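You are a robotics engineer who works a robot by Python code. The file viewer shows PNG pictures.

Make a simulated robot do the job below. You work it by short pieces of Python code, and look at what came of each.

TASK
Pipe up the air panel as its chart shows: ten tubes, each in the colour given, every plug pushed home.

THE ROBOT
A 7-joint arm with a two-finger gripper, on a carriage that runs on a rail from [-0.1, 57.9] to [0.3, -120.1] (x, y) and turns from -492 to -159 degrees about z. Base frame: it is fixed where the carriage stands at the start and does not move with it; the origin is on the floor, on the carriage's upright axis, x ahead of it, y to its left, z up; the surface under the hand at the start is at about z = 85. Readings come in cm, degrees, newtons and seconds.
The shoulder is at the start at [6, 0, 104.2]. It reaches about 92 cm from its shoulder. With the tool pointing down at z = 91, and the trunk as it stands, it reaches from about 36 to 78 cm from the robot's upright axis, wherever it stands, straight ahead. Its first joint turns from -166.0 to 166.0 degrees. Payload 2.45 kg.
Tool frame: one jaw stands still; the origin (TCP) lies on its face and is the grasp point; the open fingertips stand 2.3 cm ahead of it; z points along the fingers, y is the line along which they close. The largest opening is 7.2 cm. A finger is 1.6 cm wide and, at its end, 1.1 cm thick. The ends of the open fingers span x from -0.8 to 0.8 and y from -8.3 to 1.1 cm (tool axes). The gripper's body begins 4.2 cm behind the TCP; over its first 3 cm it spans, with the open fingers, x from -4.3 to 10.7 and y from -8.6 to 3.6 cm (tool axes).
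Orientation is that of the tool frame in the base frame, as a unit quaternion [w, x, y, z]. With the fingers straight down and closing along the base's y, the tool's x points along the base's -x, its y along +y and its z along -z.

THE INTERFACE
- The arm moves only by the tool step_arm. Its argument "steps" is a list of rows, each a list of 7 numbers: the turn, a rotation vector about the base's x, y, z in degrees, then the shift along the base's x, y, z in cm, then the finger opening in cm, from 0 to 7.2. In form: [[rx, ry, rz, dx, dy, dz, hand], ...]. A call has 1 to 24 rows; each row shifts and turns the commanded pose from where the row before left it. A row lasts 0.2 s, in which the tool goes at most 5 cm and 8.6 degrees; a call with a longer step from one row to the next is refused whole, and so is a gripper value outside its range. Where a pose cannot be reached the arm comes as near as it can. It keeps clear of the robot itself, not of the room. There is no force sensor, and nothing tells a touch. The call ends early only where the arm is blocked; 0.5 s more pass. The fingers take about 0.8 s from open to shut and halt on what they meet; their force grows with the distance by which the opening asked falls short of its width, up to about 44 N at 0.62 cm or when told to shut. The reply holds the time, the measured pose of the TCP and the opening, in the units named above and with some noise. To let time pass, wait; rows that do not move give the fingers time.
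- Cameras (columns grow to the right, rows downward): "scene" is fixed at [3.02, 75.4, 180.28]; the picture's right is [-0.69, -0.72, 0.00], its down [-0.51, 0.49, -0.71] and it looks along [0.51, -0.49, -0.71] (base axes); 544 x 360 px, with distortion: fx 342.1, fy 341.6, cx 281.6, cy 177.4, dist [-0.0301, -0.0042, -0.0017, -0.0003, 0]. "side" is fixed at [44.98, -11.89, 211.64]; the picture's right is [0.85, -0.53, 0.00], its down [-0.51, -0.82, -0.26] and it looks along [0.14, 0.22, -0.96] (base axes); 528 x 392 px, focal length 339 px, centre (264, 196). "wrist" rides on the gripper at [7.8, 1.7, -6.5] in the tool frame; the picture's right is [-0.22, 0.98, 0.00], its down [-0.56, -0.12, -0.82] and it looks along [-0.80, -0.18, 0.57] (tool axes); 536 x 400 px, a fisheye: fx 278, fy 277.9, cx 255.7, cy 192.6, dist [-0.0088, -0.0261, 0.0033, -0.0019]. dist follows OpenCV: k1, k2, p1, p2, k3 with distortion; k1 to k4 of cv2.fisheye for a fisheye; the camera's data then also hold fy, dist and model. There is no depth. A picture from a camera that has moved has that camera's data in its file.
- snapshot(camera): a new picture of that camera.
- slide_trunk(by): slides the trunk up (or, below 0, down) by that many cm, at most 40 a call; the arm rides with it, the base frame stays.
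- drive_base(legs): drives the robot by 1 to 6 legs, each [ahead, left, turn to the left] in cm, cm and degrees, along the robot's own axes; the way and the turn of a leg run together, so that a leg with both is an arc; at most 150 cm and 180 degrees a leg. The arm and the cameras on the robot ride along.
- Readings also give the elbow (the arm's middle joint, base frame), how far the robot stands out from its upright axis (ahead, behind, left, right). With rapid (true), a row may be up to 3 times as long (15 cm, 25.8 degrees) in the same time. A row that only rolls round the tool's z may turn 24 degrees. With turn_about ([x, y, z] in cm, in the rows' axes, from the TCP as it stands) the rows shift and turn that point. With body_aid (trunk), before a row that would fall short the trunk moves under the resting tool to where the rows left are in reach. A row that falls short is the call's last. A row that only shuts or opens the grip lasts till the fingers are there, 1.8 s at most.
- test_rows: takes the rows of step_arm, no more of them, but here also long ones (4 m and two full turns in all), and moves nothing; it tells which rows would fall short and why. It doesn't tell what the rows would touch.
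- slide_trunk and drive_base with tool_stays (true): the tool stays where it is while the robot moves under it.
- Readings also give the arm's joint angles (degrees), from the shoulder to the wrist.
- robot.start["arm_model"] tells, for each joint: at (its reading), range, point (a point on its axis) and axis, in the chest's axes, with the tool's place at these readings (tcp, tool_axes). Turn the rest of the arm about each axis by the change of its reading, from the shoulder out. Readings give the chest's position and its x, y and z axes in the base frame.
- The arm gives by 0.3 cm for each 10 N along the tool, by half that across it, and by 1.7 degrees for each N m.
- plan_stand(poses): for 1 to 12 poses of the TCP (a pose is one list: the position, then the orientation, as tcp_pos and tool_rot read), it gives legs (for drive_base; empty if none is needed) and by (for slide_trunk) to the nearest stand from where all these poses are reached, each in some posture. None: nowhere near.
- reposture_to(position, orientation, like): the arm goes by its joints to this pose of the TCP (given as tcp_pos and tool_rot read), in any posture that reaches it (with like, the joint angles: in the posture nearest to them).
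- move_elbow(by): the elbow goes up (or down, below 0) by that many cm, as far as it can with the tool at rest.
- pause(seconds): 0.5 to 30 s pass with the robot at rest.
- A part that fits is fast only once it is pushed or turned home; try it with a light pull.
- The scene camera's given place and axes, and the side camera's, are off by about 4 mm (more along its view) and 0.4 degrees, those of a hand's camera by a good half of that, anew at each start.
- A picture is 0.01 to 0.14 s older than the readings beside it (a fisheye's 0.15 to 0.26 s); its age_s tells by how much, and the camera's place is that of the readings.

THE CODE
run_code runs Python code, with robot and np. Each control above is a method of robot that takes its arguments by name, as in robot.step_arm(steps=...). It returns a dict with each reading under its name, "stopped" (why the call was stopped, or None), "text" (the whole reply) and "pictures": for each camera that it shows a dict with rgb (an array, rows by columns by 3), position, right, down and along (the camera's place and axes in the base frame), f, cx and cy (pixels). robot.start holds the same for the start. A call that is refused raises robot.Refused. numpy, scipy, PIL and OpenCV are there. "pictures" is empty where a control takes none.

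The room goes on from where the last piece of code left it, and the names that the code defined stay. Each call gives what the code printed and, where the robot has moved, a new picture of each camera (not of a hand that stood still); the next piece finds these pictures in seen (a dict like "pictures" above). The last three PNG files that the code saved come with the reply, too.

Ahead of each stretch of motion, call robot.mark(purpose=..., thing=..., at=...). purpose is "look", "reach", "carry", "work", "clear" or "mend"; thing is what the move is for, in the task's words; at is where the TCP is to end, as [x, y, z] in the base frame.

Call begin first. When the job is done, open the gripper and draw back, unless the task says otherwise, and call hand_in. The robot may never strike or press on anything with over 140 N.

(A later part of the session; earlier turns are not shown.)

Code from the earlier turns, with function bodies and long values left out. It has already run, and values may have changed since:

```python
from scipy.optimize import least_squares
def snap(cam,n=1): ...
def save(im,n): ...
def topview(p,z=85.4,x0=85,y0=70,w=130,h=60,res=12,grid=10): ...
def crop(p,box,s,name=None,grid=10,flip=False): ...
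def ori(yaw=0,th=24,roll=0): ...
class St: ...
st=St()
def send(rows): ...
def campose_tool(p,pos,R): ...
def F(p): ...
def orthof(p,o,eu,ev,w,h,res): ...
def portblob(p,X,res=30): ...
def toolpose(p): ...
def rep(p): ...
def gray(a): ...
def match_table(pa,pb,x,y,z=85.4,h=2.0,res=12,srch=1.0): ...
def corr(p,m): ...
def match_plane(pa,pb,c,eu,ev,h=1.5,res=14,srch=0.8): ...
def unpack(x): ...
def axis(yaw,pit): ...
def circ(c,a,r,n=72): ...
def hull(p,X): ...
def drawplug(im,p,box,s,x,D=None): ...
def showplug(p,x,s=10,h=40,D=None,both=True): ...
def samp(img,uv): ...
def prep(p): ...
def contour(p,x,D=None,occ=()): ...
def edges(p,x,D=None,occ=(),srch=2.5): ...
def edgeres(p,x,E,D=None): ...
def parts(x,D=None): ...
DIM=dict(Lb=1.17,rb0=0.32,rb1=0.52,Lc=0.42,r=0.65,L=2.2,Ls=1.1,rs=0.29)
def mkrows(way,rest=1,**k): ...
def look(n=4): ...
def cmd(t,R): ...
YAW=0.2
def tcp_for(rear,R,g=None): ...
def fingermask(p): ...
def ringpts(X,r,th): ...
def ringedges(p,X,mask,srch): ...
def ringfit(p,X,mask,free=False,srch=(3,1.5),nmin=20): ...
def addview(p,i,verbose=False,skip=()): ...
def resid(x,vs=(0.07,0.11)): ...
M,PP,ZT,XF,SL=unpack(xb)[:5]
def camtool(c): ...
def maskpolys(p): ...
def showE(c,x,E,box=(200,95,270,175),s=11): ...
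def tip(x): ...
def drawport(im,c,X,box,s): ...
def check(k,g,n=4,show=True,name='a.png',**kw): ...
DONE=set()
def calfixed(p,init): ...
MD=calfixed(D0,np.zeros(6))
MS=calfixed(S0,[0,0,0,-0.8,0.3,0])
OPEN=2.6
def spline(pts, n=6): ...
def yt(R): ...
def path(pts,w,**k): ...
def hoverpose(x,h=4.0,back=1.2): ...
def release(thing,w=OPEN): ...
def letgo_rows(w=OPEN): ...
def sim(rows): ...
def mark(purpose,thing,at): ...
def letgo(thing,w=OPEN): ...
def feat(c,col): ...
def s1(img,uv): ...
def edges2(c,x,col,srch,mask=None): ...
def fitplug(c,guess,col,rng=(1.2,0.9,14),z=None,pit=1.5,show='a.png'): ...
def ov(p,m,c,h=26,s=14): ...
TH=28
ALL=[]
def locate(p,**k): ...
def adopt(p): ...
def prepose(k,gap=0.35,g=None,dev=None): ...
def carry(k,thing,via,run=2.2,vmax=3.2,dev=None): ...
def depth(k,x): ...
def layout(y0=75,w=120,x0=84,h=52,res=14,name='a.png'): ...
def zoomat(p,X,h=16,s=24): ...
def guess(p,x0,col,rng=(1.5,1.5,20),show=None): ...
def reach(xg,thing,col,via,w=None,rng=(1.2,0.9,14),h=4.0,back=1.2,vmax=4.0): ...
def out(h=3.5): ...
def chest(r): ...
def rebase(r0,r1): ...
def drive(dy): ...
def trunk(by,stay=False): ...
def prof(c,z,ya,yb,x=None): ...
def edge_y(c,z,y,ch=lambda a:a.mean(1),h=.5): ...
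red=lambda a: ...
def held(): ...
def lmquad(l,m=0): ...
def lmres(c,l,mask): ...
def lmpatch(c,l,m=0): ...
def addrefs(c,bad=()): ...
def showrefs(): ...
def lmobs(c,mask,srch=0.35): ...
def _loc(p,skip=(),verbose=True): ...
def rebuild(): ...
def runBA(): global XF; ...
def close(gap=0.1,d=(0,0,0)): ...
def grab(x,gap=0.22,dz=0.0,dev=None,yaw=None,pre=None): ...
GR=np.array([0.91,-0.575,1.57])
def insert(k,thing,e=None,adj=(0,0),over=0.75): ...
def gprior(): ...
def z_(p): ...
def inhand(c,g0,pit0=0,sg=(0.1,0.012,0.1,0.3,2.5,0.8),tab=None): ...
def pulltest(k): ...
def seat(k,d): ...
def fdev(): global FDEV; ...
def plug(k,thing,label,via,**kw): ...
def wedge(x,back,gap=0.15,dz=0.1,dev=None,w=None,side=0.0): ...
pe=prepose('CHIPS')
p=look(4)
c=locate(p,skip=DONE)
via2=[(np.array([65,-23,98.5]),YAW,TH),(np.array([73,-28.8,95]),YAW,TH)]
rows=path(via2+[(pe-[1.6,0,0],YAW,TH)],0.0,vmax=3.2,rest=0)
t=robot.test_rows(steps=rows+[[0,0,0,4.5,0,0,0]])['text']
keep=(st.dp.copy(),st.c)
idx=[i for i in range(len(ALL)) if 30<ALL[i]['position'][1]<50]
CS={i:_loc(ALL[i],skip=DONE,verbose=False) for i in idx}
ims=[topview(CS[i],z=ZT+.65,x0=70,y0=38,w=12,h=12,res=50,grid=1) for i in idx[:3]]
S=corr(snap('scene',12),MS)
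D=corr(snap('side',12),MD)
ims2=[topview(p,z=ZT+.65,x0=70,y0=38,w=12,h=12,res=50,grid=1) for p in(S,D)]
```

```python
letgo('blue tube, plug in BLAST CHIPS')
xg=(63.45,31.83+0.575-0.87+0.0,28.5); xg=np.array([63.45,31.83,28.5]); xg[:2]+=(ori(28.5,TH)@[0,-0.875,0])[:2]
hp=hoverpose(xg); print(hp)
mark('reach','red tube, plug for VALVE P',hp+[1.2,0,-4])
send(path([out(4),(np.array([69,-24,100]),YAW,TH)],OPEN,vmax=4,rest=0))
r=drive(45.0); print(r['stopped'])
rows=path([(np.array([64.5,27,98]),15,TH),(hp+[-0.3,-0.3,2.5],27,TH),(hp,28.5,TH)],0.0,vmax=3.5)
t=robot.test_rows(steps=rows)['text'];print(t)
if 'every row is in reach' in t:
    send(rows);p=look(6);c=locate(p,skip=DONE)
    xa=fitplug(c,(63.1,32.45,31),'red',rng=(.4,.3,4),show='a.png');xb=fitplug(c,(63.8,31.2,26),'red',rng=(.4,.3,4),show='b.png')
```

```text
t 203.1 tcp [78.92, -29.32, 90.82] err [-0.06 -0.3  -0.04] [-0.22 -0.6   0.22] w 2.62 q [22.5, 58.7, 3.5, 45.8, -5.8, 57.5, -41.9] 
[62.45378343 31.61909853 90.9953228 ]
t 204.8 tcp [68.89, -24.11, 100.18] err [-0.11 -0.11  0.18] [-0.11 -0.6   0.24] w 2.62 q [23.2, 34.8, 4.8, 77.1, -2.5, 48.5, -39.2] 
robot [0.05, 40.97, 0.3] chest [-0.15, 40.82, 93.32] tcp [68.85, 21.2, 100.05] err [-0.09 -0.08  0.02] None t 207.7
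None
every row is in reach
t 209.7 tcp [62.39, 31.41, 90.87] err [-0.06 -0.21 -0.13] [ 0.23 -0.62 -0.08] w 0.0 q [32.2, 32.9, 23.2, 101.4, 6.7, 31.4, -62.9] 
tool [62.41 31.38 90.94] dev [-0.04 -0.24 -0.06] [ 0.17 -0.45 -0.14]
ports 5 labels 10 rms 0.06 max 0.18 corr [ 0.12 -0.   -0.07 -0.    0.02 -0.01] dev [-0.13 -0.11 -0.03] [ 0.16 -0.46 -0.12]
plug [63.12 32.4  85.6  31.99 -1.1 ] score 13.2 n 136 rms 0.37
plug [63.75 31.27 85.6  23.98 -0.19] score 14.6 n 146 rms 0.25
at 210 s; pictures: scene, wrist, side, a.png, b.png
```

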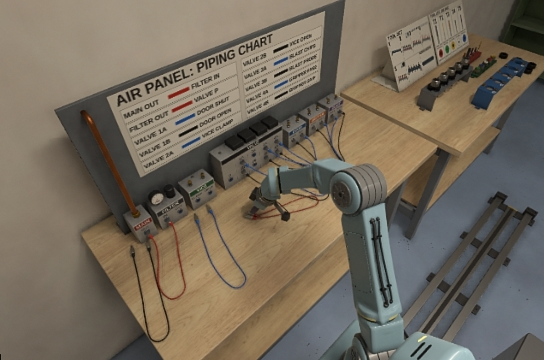

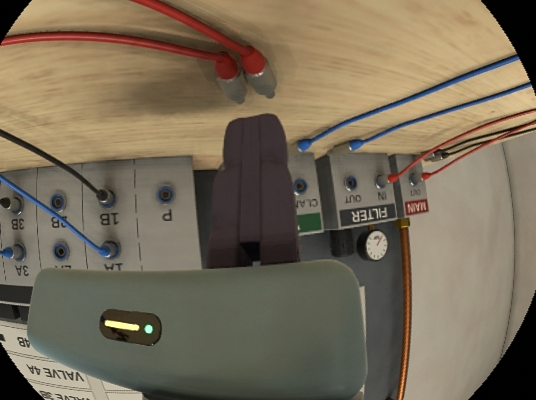

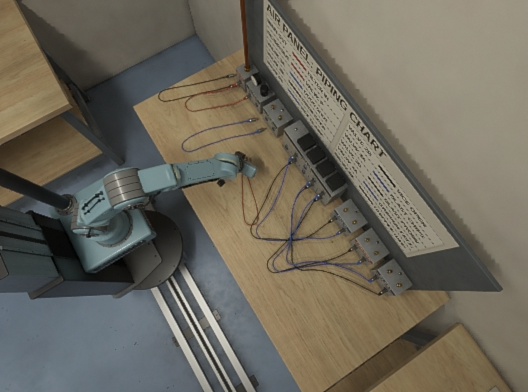

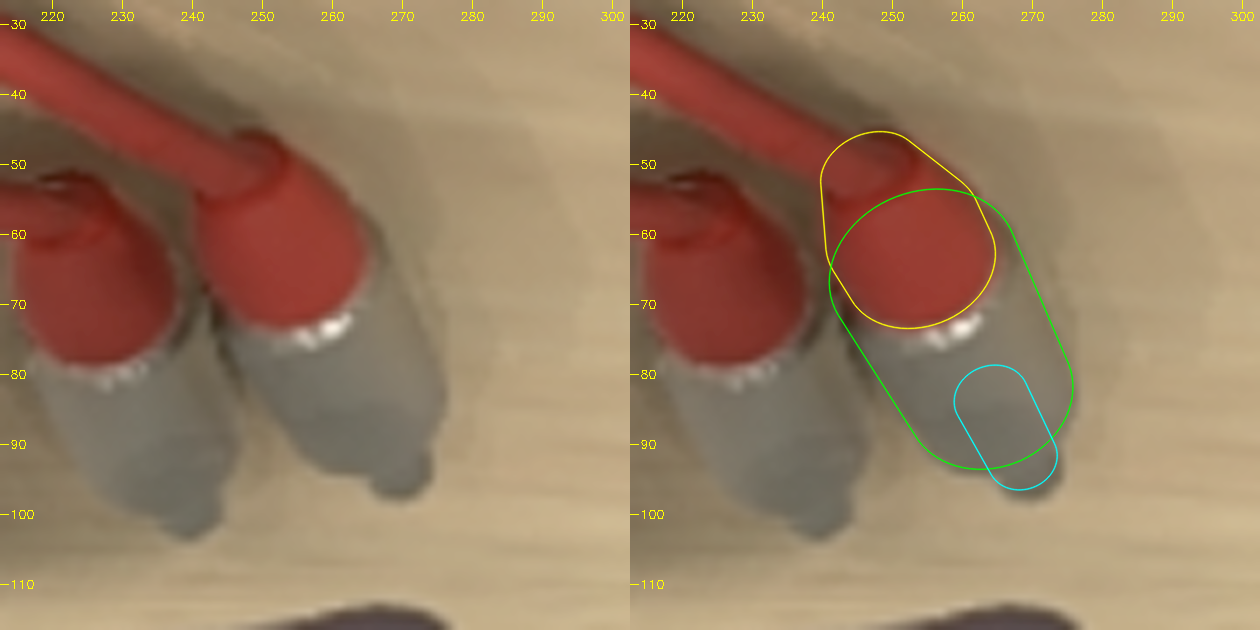

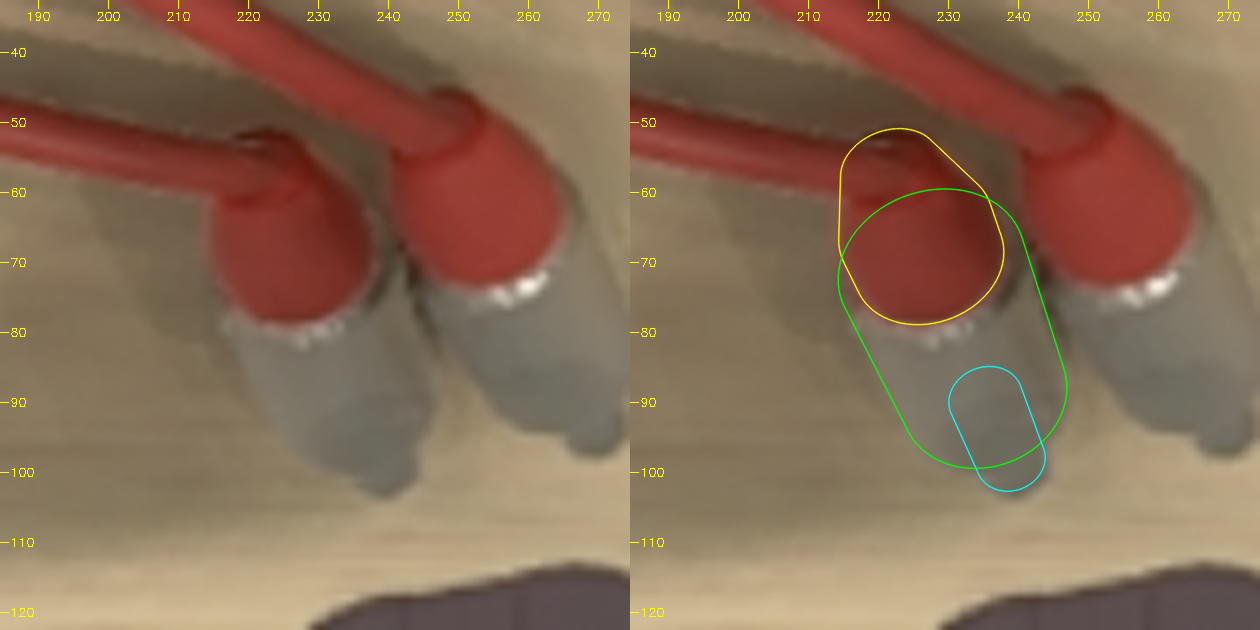

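```python
mid=(xa[:3]+xb[:3])/2;yw=28.0;a=axis(yw,0);R=ori(yw,TH)
t=np.r_[(mid+0.55*a)[:2],ZT+1.3+2.406-0.15]-np.array([-0.1,-0.1,0.12]);print(t)
mark('work','red tube, roll its two plugs apart',t+R@[0,1.6,0])
send(path([(t+[0,0,0.9],yw,TH),(t,yw,TH)],0.0,vmax=1.5))
p=look(5);c=locate(p,skip=DONE);print(camtool(c)[0]);save(crop(c,(190,60,320,150),9),'a.png')
```

```text
[64.01648352 32.19130472 88.38787595]
t 210.9 tcp [64.02, 32.0, 88.64] err [ 0.   -0.19  0.25] [ 0.17 -0.83 -0.1 ] w 0.0 q [30.1, 36.4, 22.2, 99.9, 6.8, 28.4, -61.1] 
tool [63.97 32.04 88.54] dev [-0.05 -0.15  0.16] [ 0.19 -0.65 -0.05]
ports 4 labels 9 rms 0.07 max 0.17 corr [ 0.02  0.05 -0.11 -0.01  0.29 -0.07] dev [-0.15 -0.08  0.23] [ 0.17 -0.71  0.25]
[63.86647374 32.1069721  88.61688172]
at 211 s; pictures: scene, wrist, side, a.png
```

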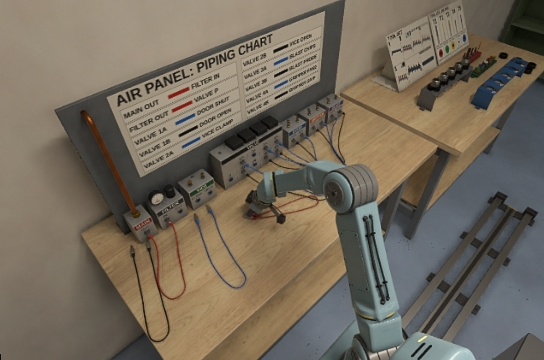

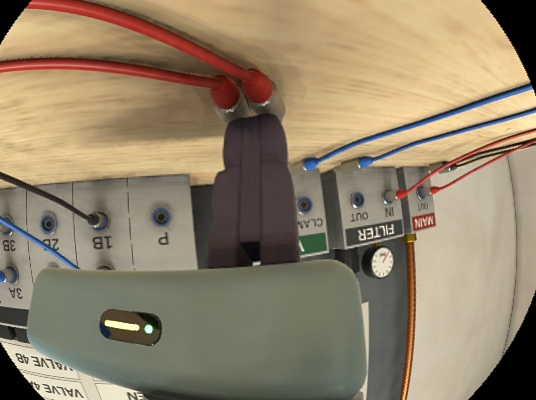

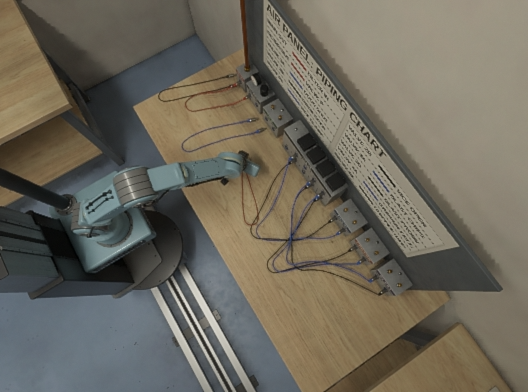

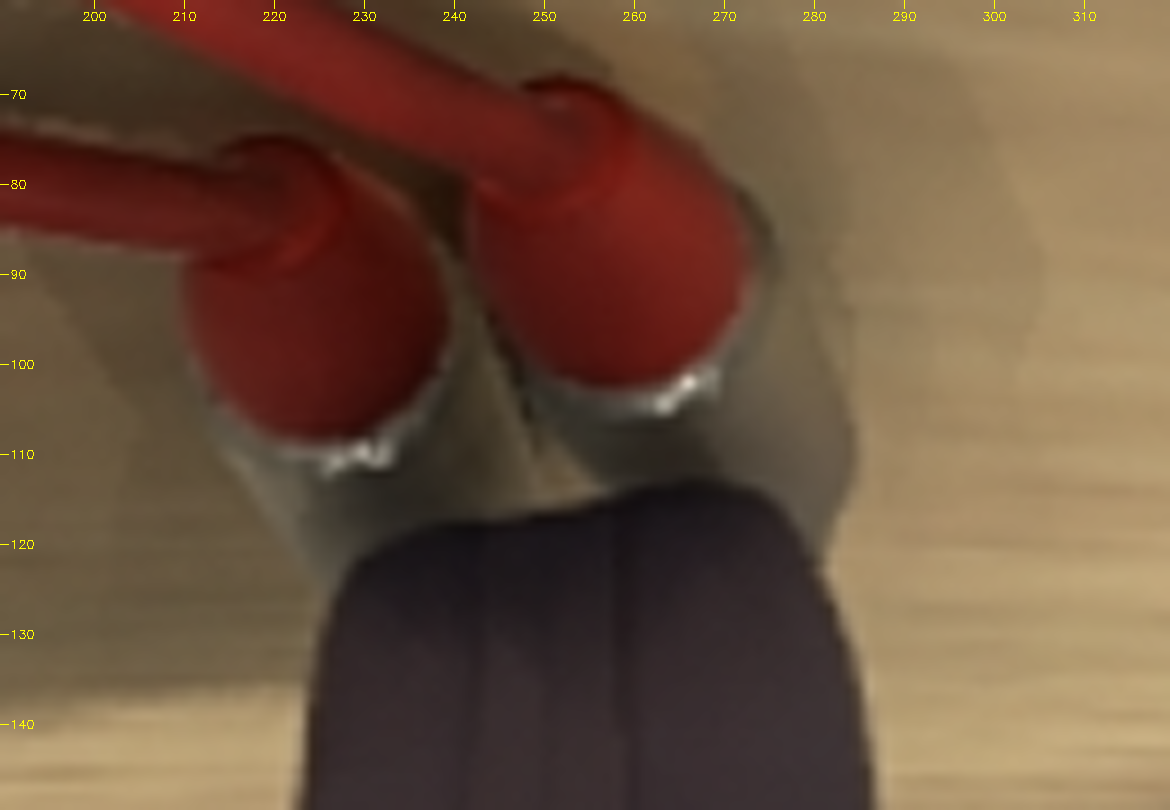

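```python
L=R@np.array([0,1.,0]);f=lambda d,w:[0,0,0,*map(float,d),w]
rows=[f([0,0,-0.17],0.0),f([0,0,-0.01],0.0),f(0.3*L,1.2),f(0.6*L,2.4),f(0.7*L,3.3),f(0.1*L,3.3),f([0,0,0.5],3.3),f(-0.7*L-0.3*a+[0,0,0.6],3.3),f(-1.2*L-0.6*a+[0,0,0.3],3.3),f(-0.4*L-0.3*a,3.3),f([0,0,0],3.3)]
send(rows);p=look(6);c=locate(p,skip=DONE);save(topview(c,z=ZT+.65,x0=70,y0=38,w=12,h=12,res=60,grid=1),'b.png')
```

```text
t 213.2 tcp [63.13, 30.89, 89.61] err [-0.11 -0.21  0.  ] [ 0.17 -0.83 -0.1 ] w 3.26 q [32.3, 35.0, 23.2, 100.6, 6.7, 29.6, -62.5] 
tool [63.11 30.8  89.74] dev [-0.13 -0.3   0.14] [ 0.17 -0.78 -0.1 ]
ports 4 labels 8 rms 0.09 max 0.3 corr [ 0.36 -0.07  0.16  0.03  0.03 -0.01] dev [-0.08  0.14  0.08] [ 0.16 -0.76 -0.07]
at 213 s; pictures: scene, wrist, side, b.png
```

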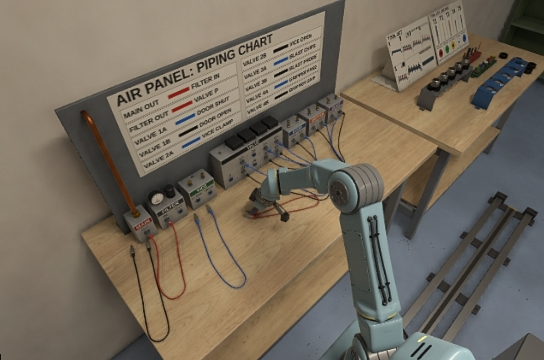

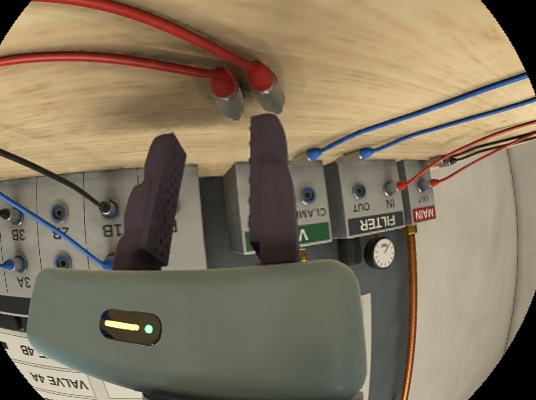

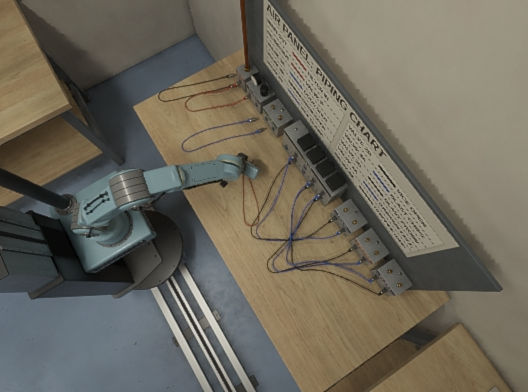

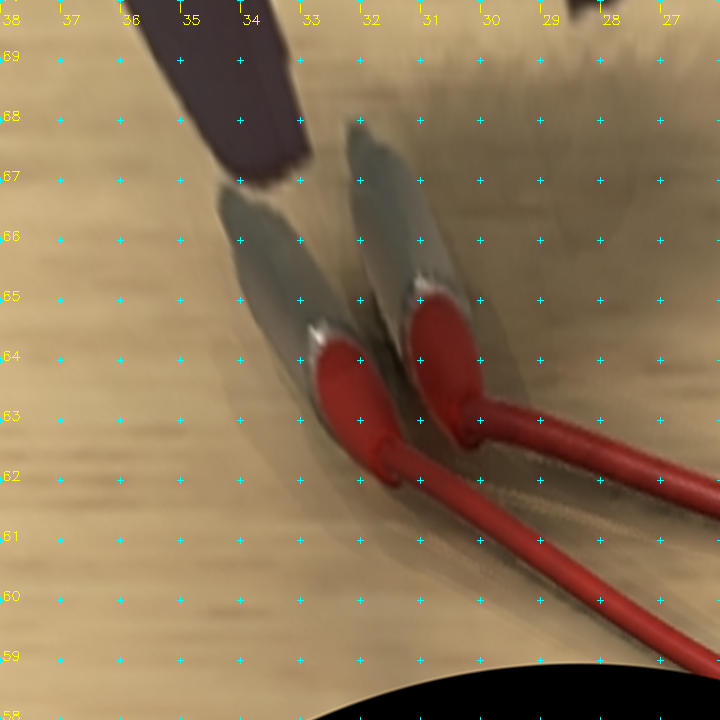

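```python
p=look(8);c=locate(p,skip=DONE);print(p['e'])
xa2=fitplug(c,(63.1,32.3,30),'red',rng=(.5,.5,8),show='a.png');xb2=fitplug(c,(63.9,30.7,22),'red',rng=(.5,.5,8),show='b.png')
print(np.linalg.norm(xa2[:2]-xb2[:2]),np.linalg.norm(tip(xa2)[:2]-tip(xb2)[:2]),DIM)
S=corr(snap('scene',8),MS);save(topview(S,z=ZT+.65,x0=70,y0=38,w=14,h=12,res=50,grid=1),'c.png')
```

```text
tool [63.11 30.8  89.74] dev [-0.13 -0.3   0.14] [ 0.17 -0.78 -0.1 ]
ports 4 labels 8 rms 0.09 max 0.29 corr [ 0.36 -0.07  0.16  0.03  0.03 -0.02] dev [-0.08  0.14  0.08] [ 0.15 -0.76 -0.06]
{'FOUT': [-0.0, -0.0], 'CLAMP': [-0.0, 0.0], '2B': [0.0, -0.2], '2A': [0.1, 0.3], 'lFIN': [-0.1, -0.0], 'lFOUT': [0.0, -0.0], 'l3B': [0.0, 0.1], 'lF-3.9': [0.2, 0.1], 'lF-1.4': [-0.0, -0.0], 'lF1.4': [-0.0, -0.0], 'lF3.9': [-0.1, 0.0], 'lV3.9': [0.2, 0.1]}
plug [63.34 32.14 85.6  33.87 -0.55] score 12.4 n 143 rms 0.29
plug [64.07 30.61 85.6  22.33 -0.55] score 14.3 n 150 rms 0.31
1.693558085046354 2.356322454861702 {'Lb': 1.17, 'rb0': 0.32, 'rb1': 0.52, 'Lc': 0.42, 'r': 0.65, 'L': 2.15, 'Ls': 1.15, 'rs': 0.29}
at 213 s; pictures: a.png, b.png, c.png
```

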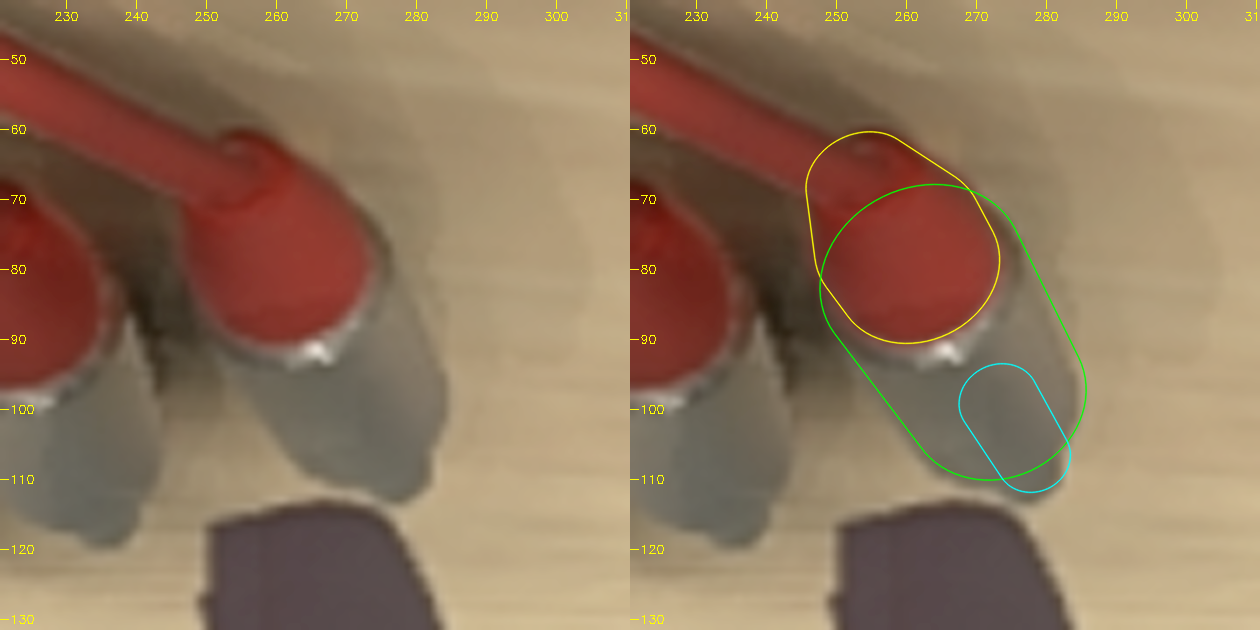

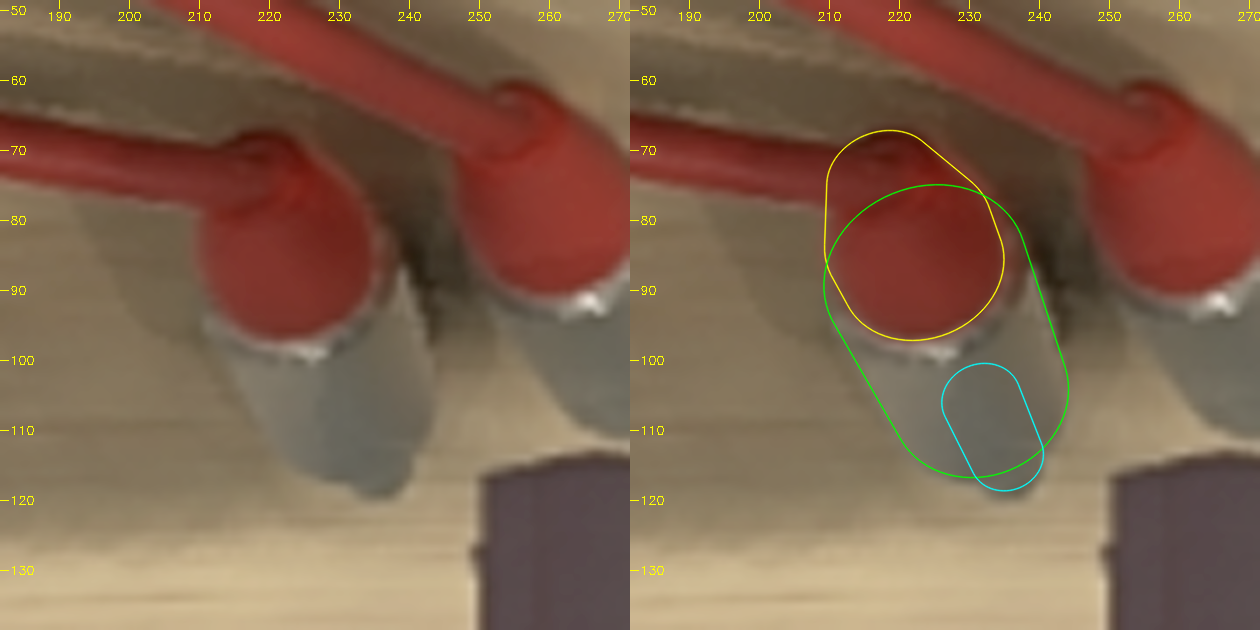

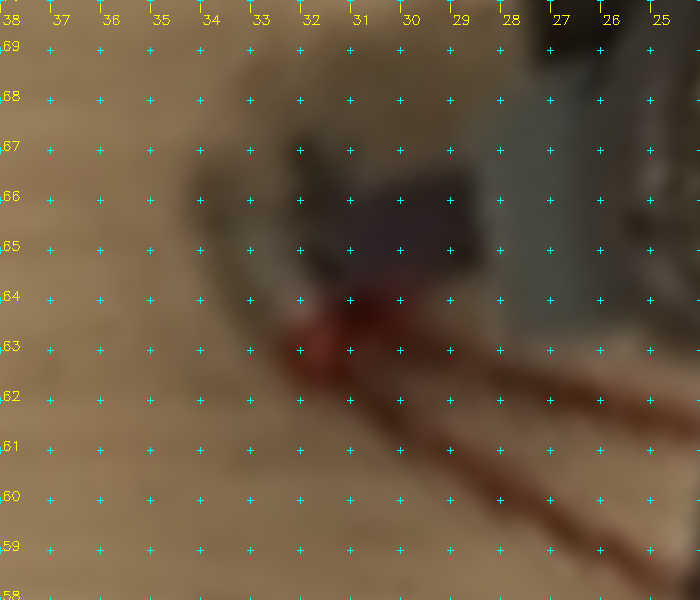

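```python
yw=25.0;a=axis(yw,0);R=ori(yw,TH);L=R@np.array([0,1.,0])
sa=xa2[:3]+2.9*axis(xa2[3],0);sb=xb2[:3]+2.9*axis(xb2[3],0);m=(sa+sb)/2
dev=np.array([-0.1,0.0,0.2])
t=m+(0.15-0.37)*a-0.58*L;t[2]=87.5;t=t-dev;print(t)
mark('work','red tube, nudge the right plug clear of the left one',t-1.0*L)
rows=path([(t+[0,0,2.0]-0.4*a,yw,TH),(t+[0,0,1.0],yw,TH),(t,yw,TH)],2.6,vmax=1.6,rest=0)
rows+=[f(-0.5*L,2.6),f(-0.7*L,2.6),f(-0.5*L,2.6),f([0,0,0],2.6),f(0.55*L,2.6),f([0,0,0],2.6)]
send(rows);p=look(6);c=locate(p,skip=DONE);save(topview(c,z=ZT+.65,x0=71,y0=37,w=12,h=12,res=60,grid=1),'c.png')
xa3=fitplug(c,xa2[[0,1,3]],'red',rng=(.6,.6,8),show='a.png');xb3=fitplug(c,(64.6,29.4,22),'red',rng=(.8,.8,14),show='b.png')
```

```text
[66.39403162 32.11236974 87.3       ]
t 215.5 tcp [66.79, 30.58, 87.42] err [-0.09 -0.49  0.12] [ 0.05 -1.06  0.07] w 2.61 q [27.8, 40.1, 19.5, 94.2, 5.6, 29.1, -58.3] 
tool [66.79 30.55 87.37] dev [-0.09 -0.52  0.07] [ 0.09 -0.81  0.17]
ports 3 labels 7 rms 0.04 max 0.14 corr [ 0.03  0.04  0.01 -0.03  0.01  0.05] dev [-0.06 -0.46  0.13] [ 0.14 -0.82  0.17]
plug [63.32 32.13 85.64 32.94 -0.99] score 13.4 n 186 rms 0.36
plug [64.03 30.19 85.7   6.59 -0.87] score 7.4 n 134 rms 0.32
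at 216 s; pictures: scene, wrist, side, c.png, a.png, b.png
```

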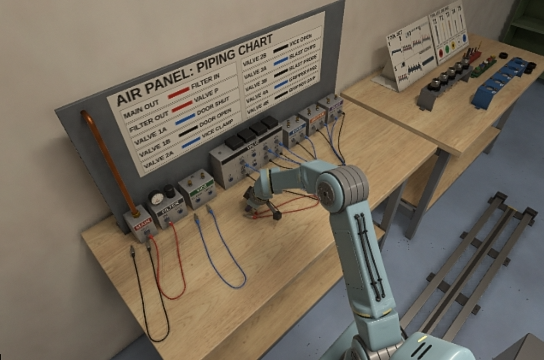

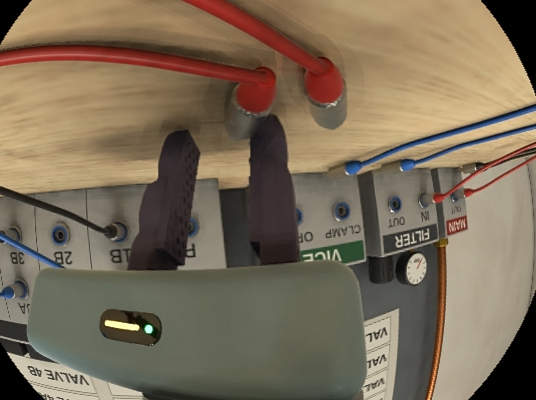

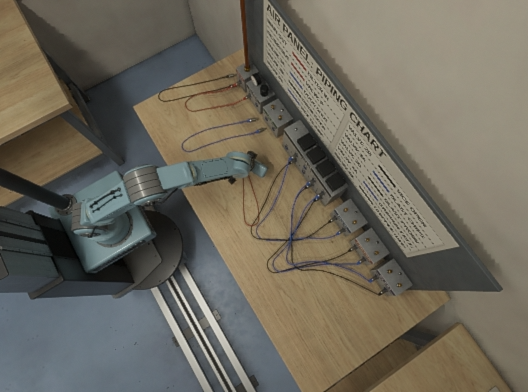

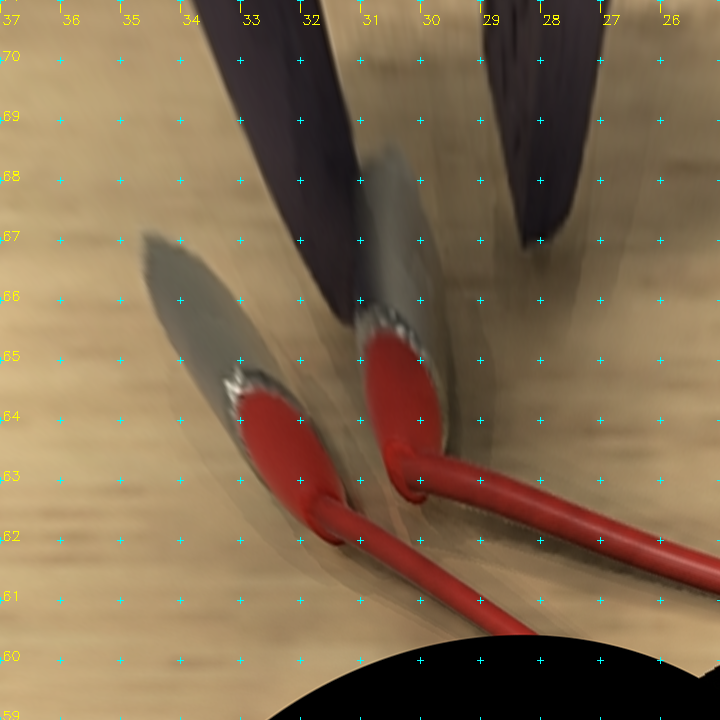

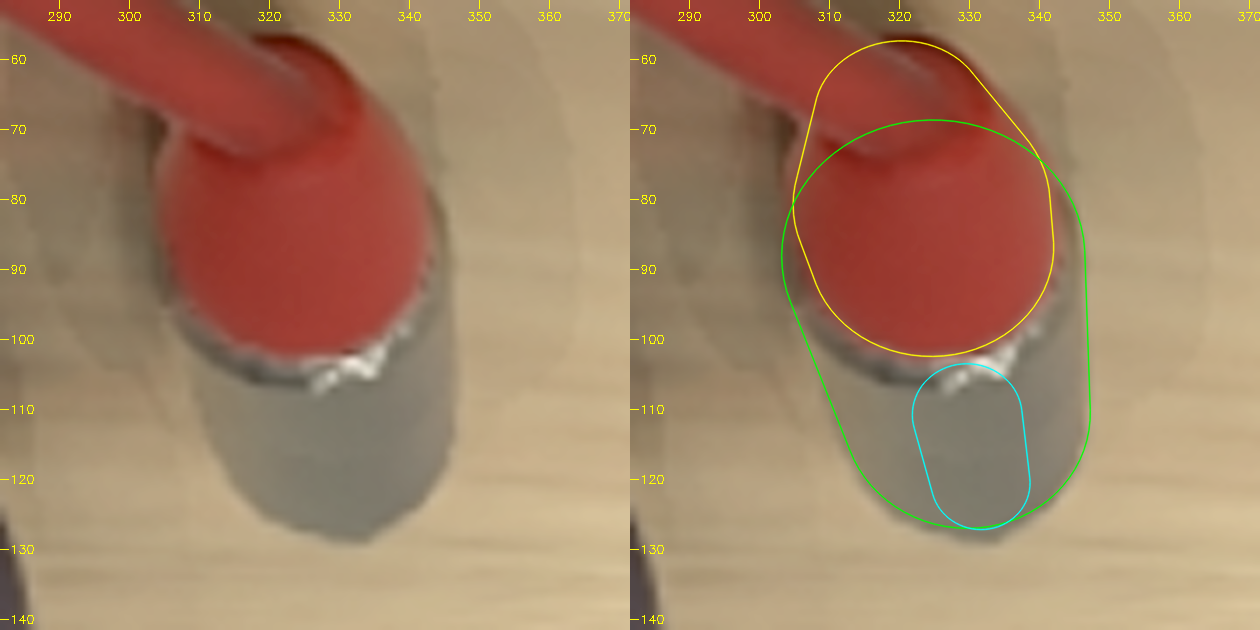

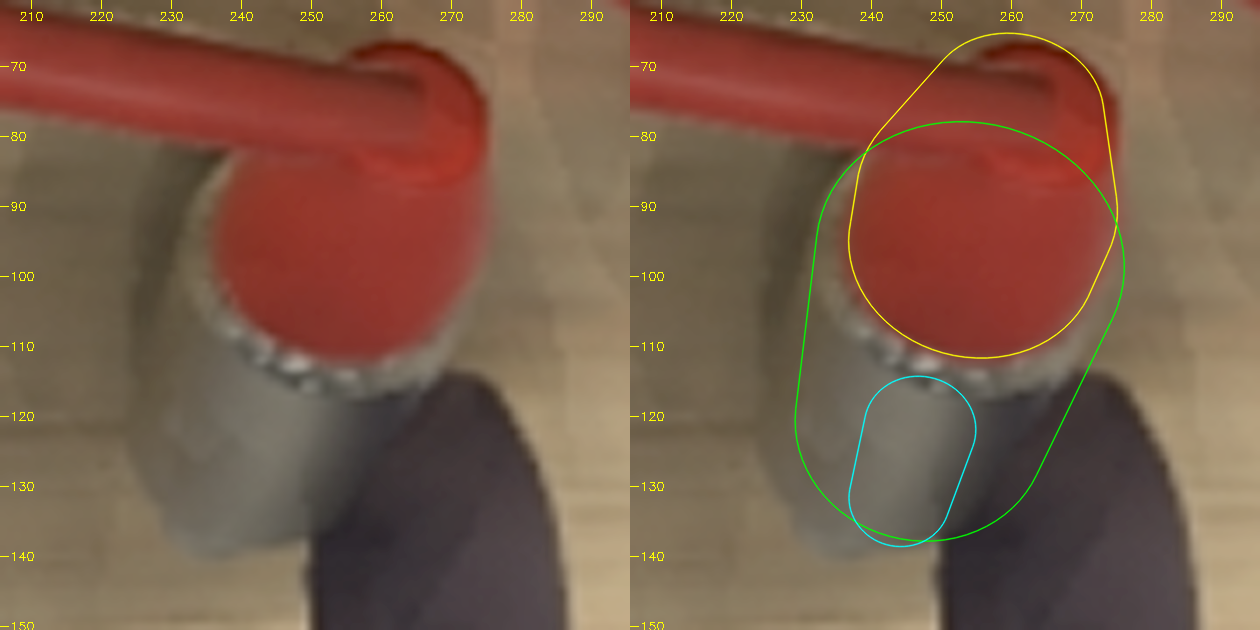

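```python
best=None
for y0 in (-6,-2,2):
    for yy in (30.1,30.2):
        x=np.array([64.05,yy,85.6,y0,0.]);mask=fingermask(c)
        for sr in(3,2,1.5):
            E=edges2(c,x,'red',sr,mask);s=least_squares(lambda v:np.r_[edgeres(c,v,E)/.4,(v[2]-85.6)/.003,v[4]/1.0],x,loss='soft_l1',x_scale=[1,1,1,20,20]);x=s.x
        print(x.round(2),len(E),np.std(edgeres(c,x,E)).round(2))
xb3=np.array([64.12,30.17,85.6,-1.5,0]);save(showplug(c,xb3,s=7,h=45),'a.png')
```

```text
[64.27 30.21 85.6  -2.49  1.13] 142 0.34
[64.26 30.23 85.61 -0.11  0.68] 154 0.28
[64.26 30.22 85.6   0.15  0.46] 152 0.27
[64.26 30.23 85.61  0.09  0.43] 151 0.25
[64.26 30.22 85.6   0.46  0.55] 151 0.26
[64.26 30.23 85.6   0.6   0.36] 145 0.24
at 216 s; pictures: a.png
```

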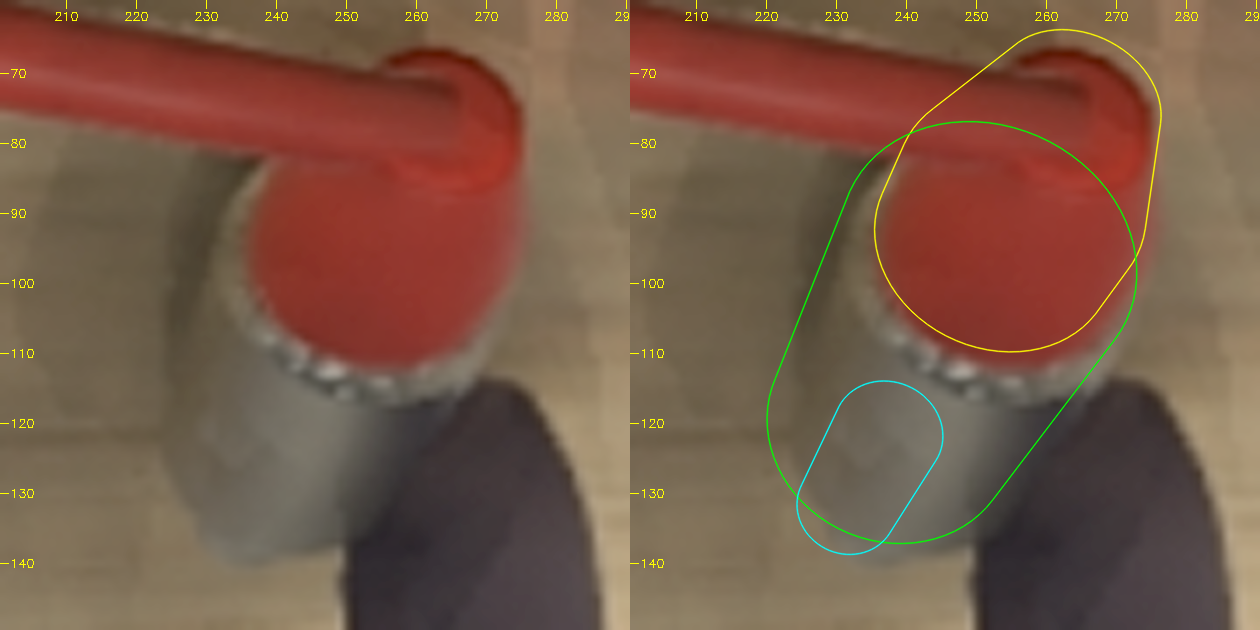

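```python
x=np.array([64.26,30.23,85.6,0.4,0]);R=ori(x[3],TH);dev=np.array([0.0,-0.3,0.13])
t=np.array([x[0],x[1],ZT+.65+0.03])-R@(GR+[0,-0.2-0.08,0])-dev;print(t)
mark('reach','red tube, plug for VALVE P',t)
rows=path([(np.array([66.85,31.65,87.33]),14,TH),(np.array([66.2,31.6,87.33]),4,TH),(t,x[3],TH)],2.6,vmax=1.2);print(np.round(rows,2))
send(rows);p=look(5);c=locate(p,skip=DONE);xb4=fitplug(c,x[[0,1,3]],'red',rng=(.6,.4,4),show='a.png');t_,R_=camtool(c);print('plug in tool',(R_.T@(xb4[:3]-t_)).round(2))
```

```text
[64.32044136 31.3854428  87.3153228 ]
[[ 0.   -0.   -2.47 -0.01  0.13  0.01  2.6 ]
 [ 0.   -0.   -4.66 -0.02  0.24  0.01  2.6 ]
 [-0.    0.   -5.48 -0.14  0.17  0.01  2.6 ]
 [-0.    0.   -5.48 -0.36  0.    0.    2.6 ]
 [-0.    0.   -4.33 -0.92 -0.1  -0.01  2.6 ]
 [-0.    0.   -1.5  -0.75 -0.09 -0.01  2.6 ]
 [ 0.   -0.   -0.67 -0.35 -0.04 -0.    2.6 ]
 [ 0.    0.    0.    0.    0.    0.    2.6 ]]
t 217.3 tcp [64.38, 31.26, 87.47] err [ 0.06 -0.13  0.15] [ 0.06 -0.96  0.32] w 2.61 q [13.5, 34.1, 2.8, 103.7, 13.2, 16.6, -32.0] 
tool [64.27 31.27 87.52] dev [-0.05 -0.11  0.2 ] [-0.06 -1.    0.44]
ports 3 labels 12 rms 0.06 max 0.14 corr [-0.   -0.13  0.17  0.02 -0.05 -0.04] dev [ 0.13 -0.11  0.06] [-0.1  -0.97  0.39]
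plug [64.5  30.12 85.5   3.12 -0.05] score 14.5 n 133 rms 0.24
plug in tool [ 0.87 -1.15  1.66]
at 217 s; pictures: scene, wrist, side, a.png
```

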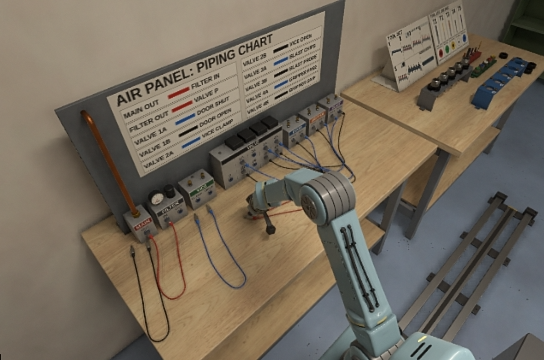

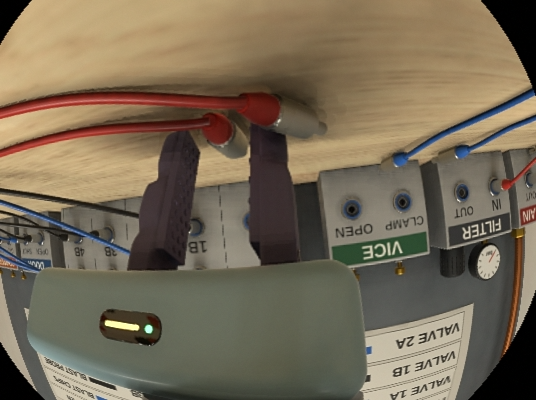

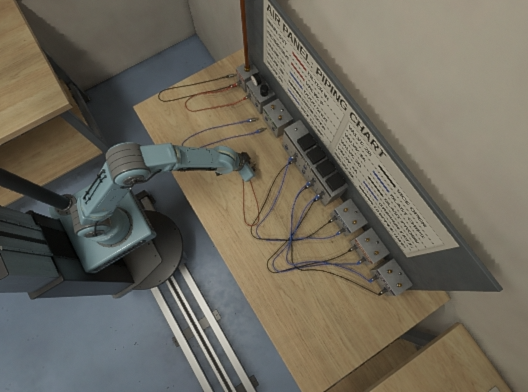

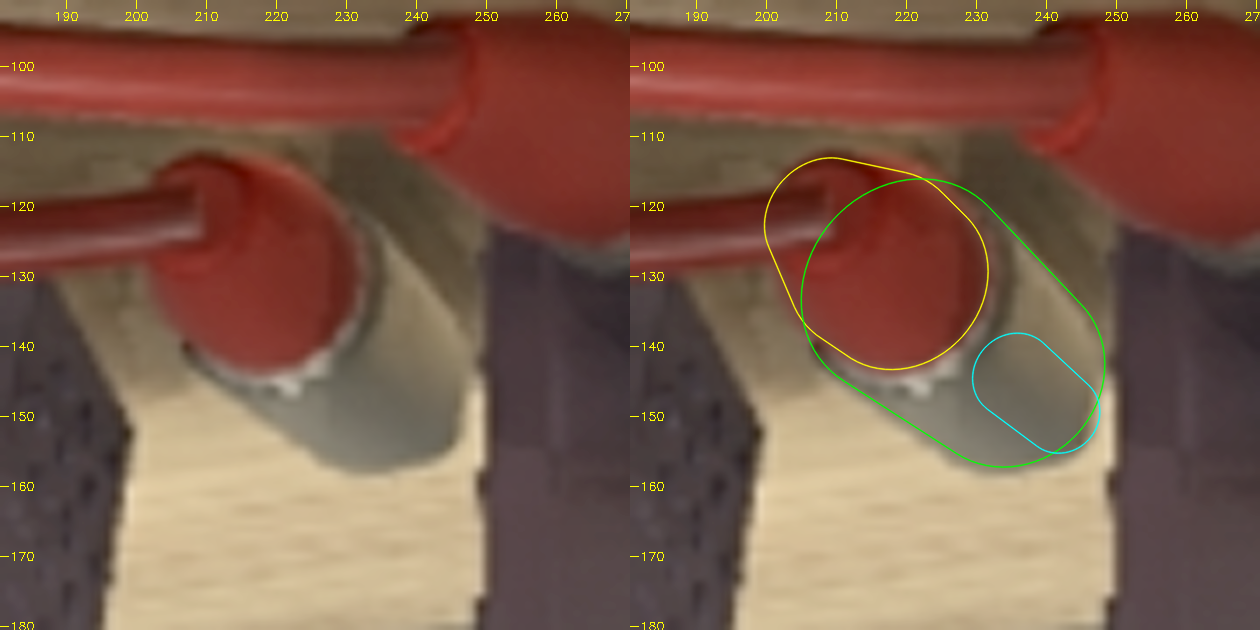

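```python
v=close(0.5,d=(0,0,-0.03))
ok=1.05<st.r['width']<1.22 and np.abs(v[:3]-GR).max()<0.25 and abs(v[4])<4
print(ok)
if ok:
    FDEV=np.array([-0.12,-0.15,0.0])
    plug('P','red tube','VALVE P',[(st.p+[0.6,0,3.4],0.4,TH),(np.array([69.5,29.2,91.2]),YAW,TH)],vmax=2.6)
```

```text
t 218.1 tcp [64.12, 30.61, 87.39] err [-0.2  -0.28  0.1 ] [-0.02 -0.82  0.18] w 1.18 q [14.0, 34.1, 2.8, 103.6, 13.0, 17.1, -32.4] 
tool [64.08 30.66 87.43] dev [-0.25 -0.22  0.15] [-0.09 -0.67  0.1 ]
ports 4 labels 12 rms 0.08 max 0.19 corr [ 0.   -0.01 -0.03  0.01  0.01  0.05] dev [-0.24 -0.19  0.15] [-0.04 -0.67  0.11]
grip [ 0.89 -0.58  1.54  0.33 -0.39  0.31] plug [64.05 30.11 85.65  0.84  0.28]
True
t 220.5 tcp [76.62, 28.79, 90.76] err [-0.22  0.01 -0.01] [-0.14 -0.82  0.36] w 1.11 q [9.7, 47.6, -3.5, 69.2, 3.3, 41.5, -31.8] 
tool [76.68 28.59 90.74] dev [-0.16 -0.19 -0.03] [-0.09 -0.6   0.4 ]
ports 3 labels 7 rms 0.15 max 0.4 corr [ 0.02 -0.   -0.2  -0.01  0.02  0.01] dev [-0.33 -0.1   0.  ] [-0.09 -0.62  0.43]
grip [ 0.8  -0.57  1.63  0.35  1.03  0.31] plug [76.6  28.1  88.96  0.98  1.64] tip-port [-0.41  0.09  0.07]
t 221.4 tcp [77.84, 28.49, 90.68] err [-0.37 -0.2  -0.02] [-0.03 -0.6   0.38] w 1.11 q [9.5, 49.7, -3.8, 64.9, 2.3, 44.3, -32.0] 
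tool [77.72 28.57 90.81] dev [-0.48 -0.12  0.11] [ 0.01 -0.51  0.36]
ports 3 labels 6 rms 0.16 max 0.43 corr [-0.04 -0.08 -0.09  0.01  0.04 -0.01] dev [-0.56 -0.1   0.05] [ 0.01 -0.5   0.41]
grip [ 0.8  -0.57  1.63  0.36  1.42  0.35] plug [77.73 28.02 88.93  0.97  1.92] tip-port [0.71 0.01 0.06]
t 222.5 tcp [78.53, 28.52, 90.81] err [-0.95 -0.17  0.11] [ 0.31  0.23 -0.01] w 1.11 q [9.0, 51.4, -4.7, 61.2, 1.2, 47.8, -31.6] 
tool [78.33 28.42 90.76] dev [-1.14 -0.27  0.06] [ 0.3   0.47 -0.15]
ports 3 labels 7 rms 0.16 max 0.4 corr [ 0.11  0.    0.02 -0.02  0.19 -0.09] dev [-1.07 -0.11  0.09] [0.23 0.44 0.04]
grip [ 0.83 -0.57  1.6   0.2   0.88  0.18] plug [78.41 28.02 88.98  0.44  0.44] tip-port [ 1.39 -0.03  0.03]
t 223.2 tcp [78.34, 28.58, 90.74] err [ 0.   -0.11  0.04] [-0.11 -0.96  0.24] w 1.11 q [9.3, 50.3, -4.1, 63.7, 2.2, 44.4, -31.5] 
tool [78.28 28.56 90.73] dev [-0.05 -0.13  0.03] [-0.15 -0.95  0.13]
ports 3 labels 7 rms 0.11 max 0.35 corr [ 0.   -0.01  0.06  0.02  0.    0.06] dev [ 0.03 -0.11  0.02] [-0.08 -0.95  0.13]
grip [ 0.89 -0.58  1.52  0.35  0.15  0.47] plug [78.33 28.   88.96  0.68  1.1 ] tip-port [ 1.31 -0.03  0.05]
HOLDS [ 0.   -0.01 -0.06]
at 223 s; pictures: scene, wrist, side, a.png
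```

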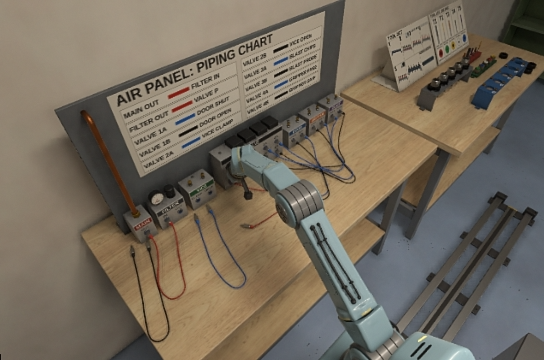

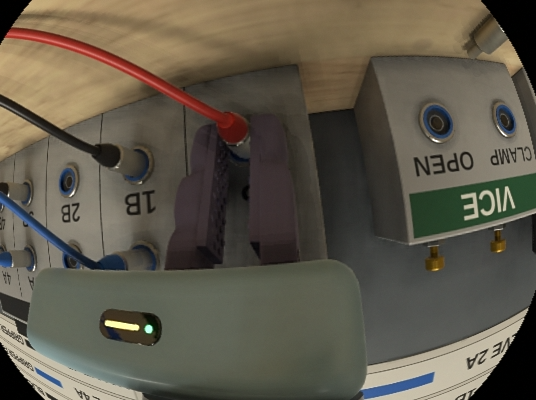

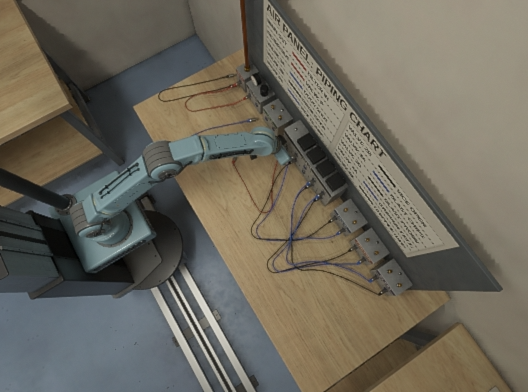

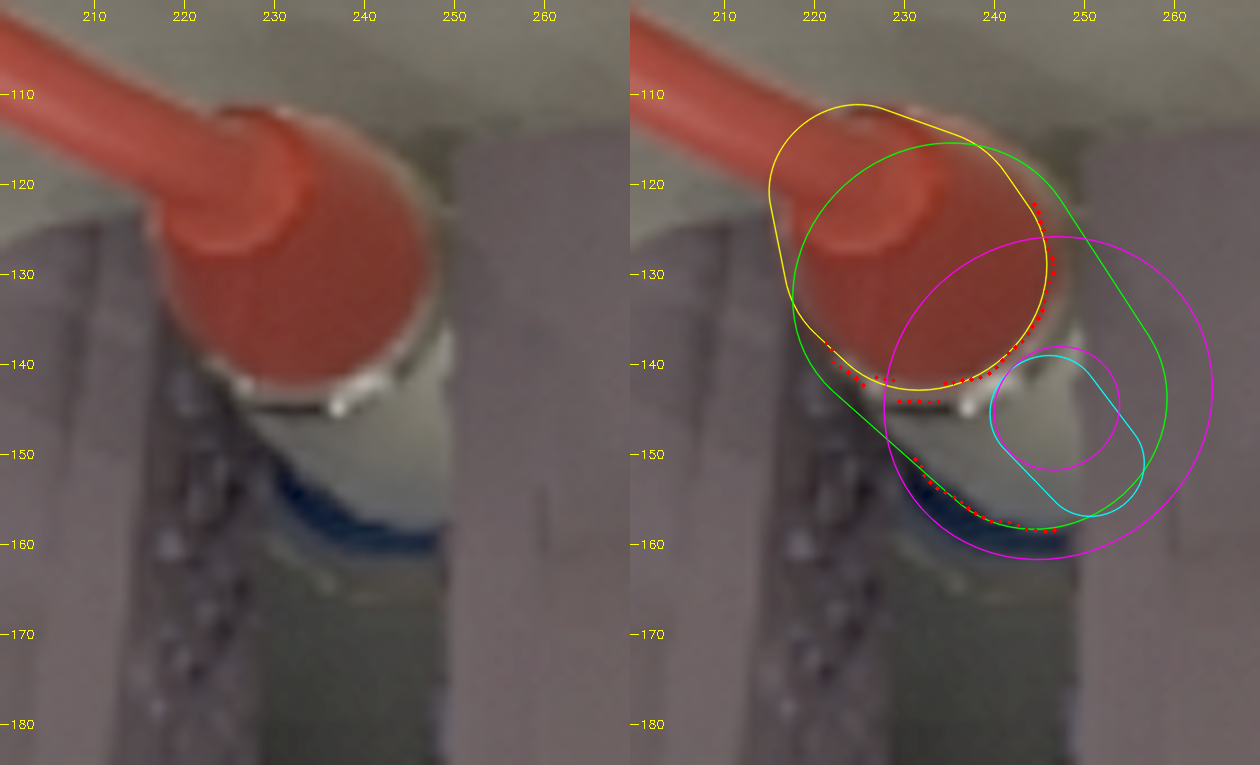

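```python
layout(y0=60,w=60,res=24,h=38,name='b.png')
```

```text
at 223 s; pictures: b.png
```

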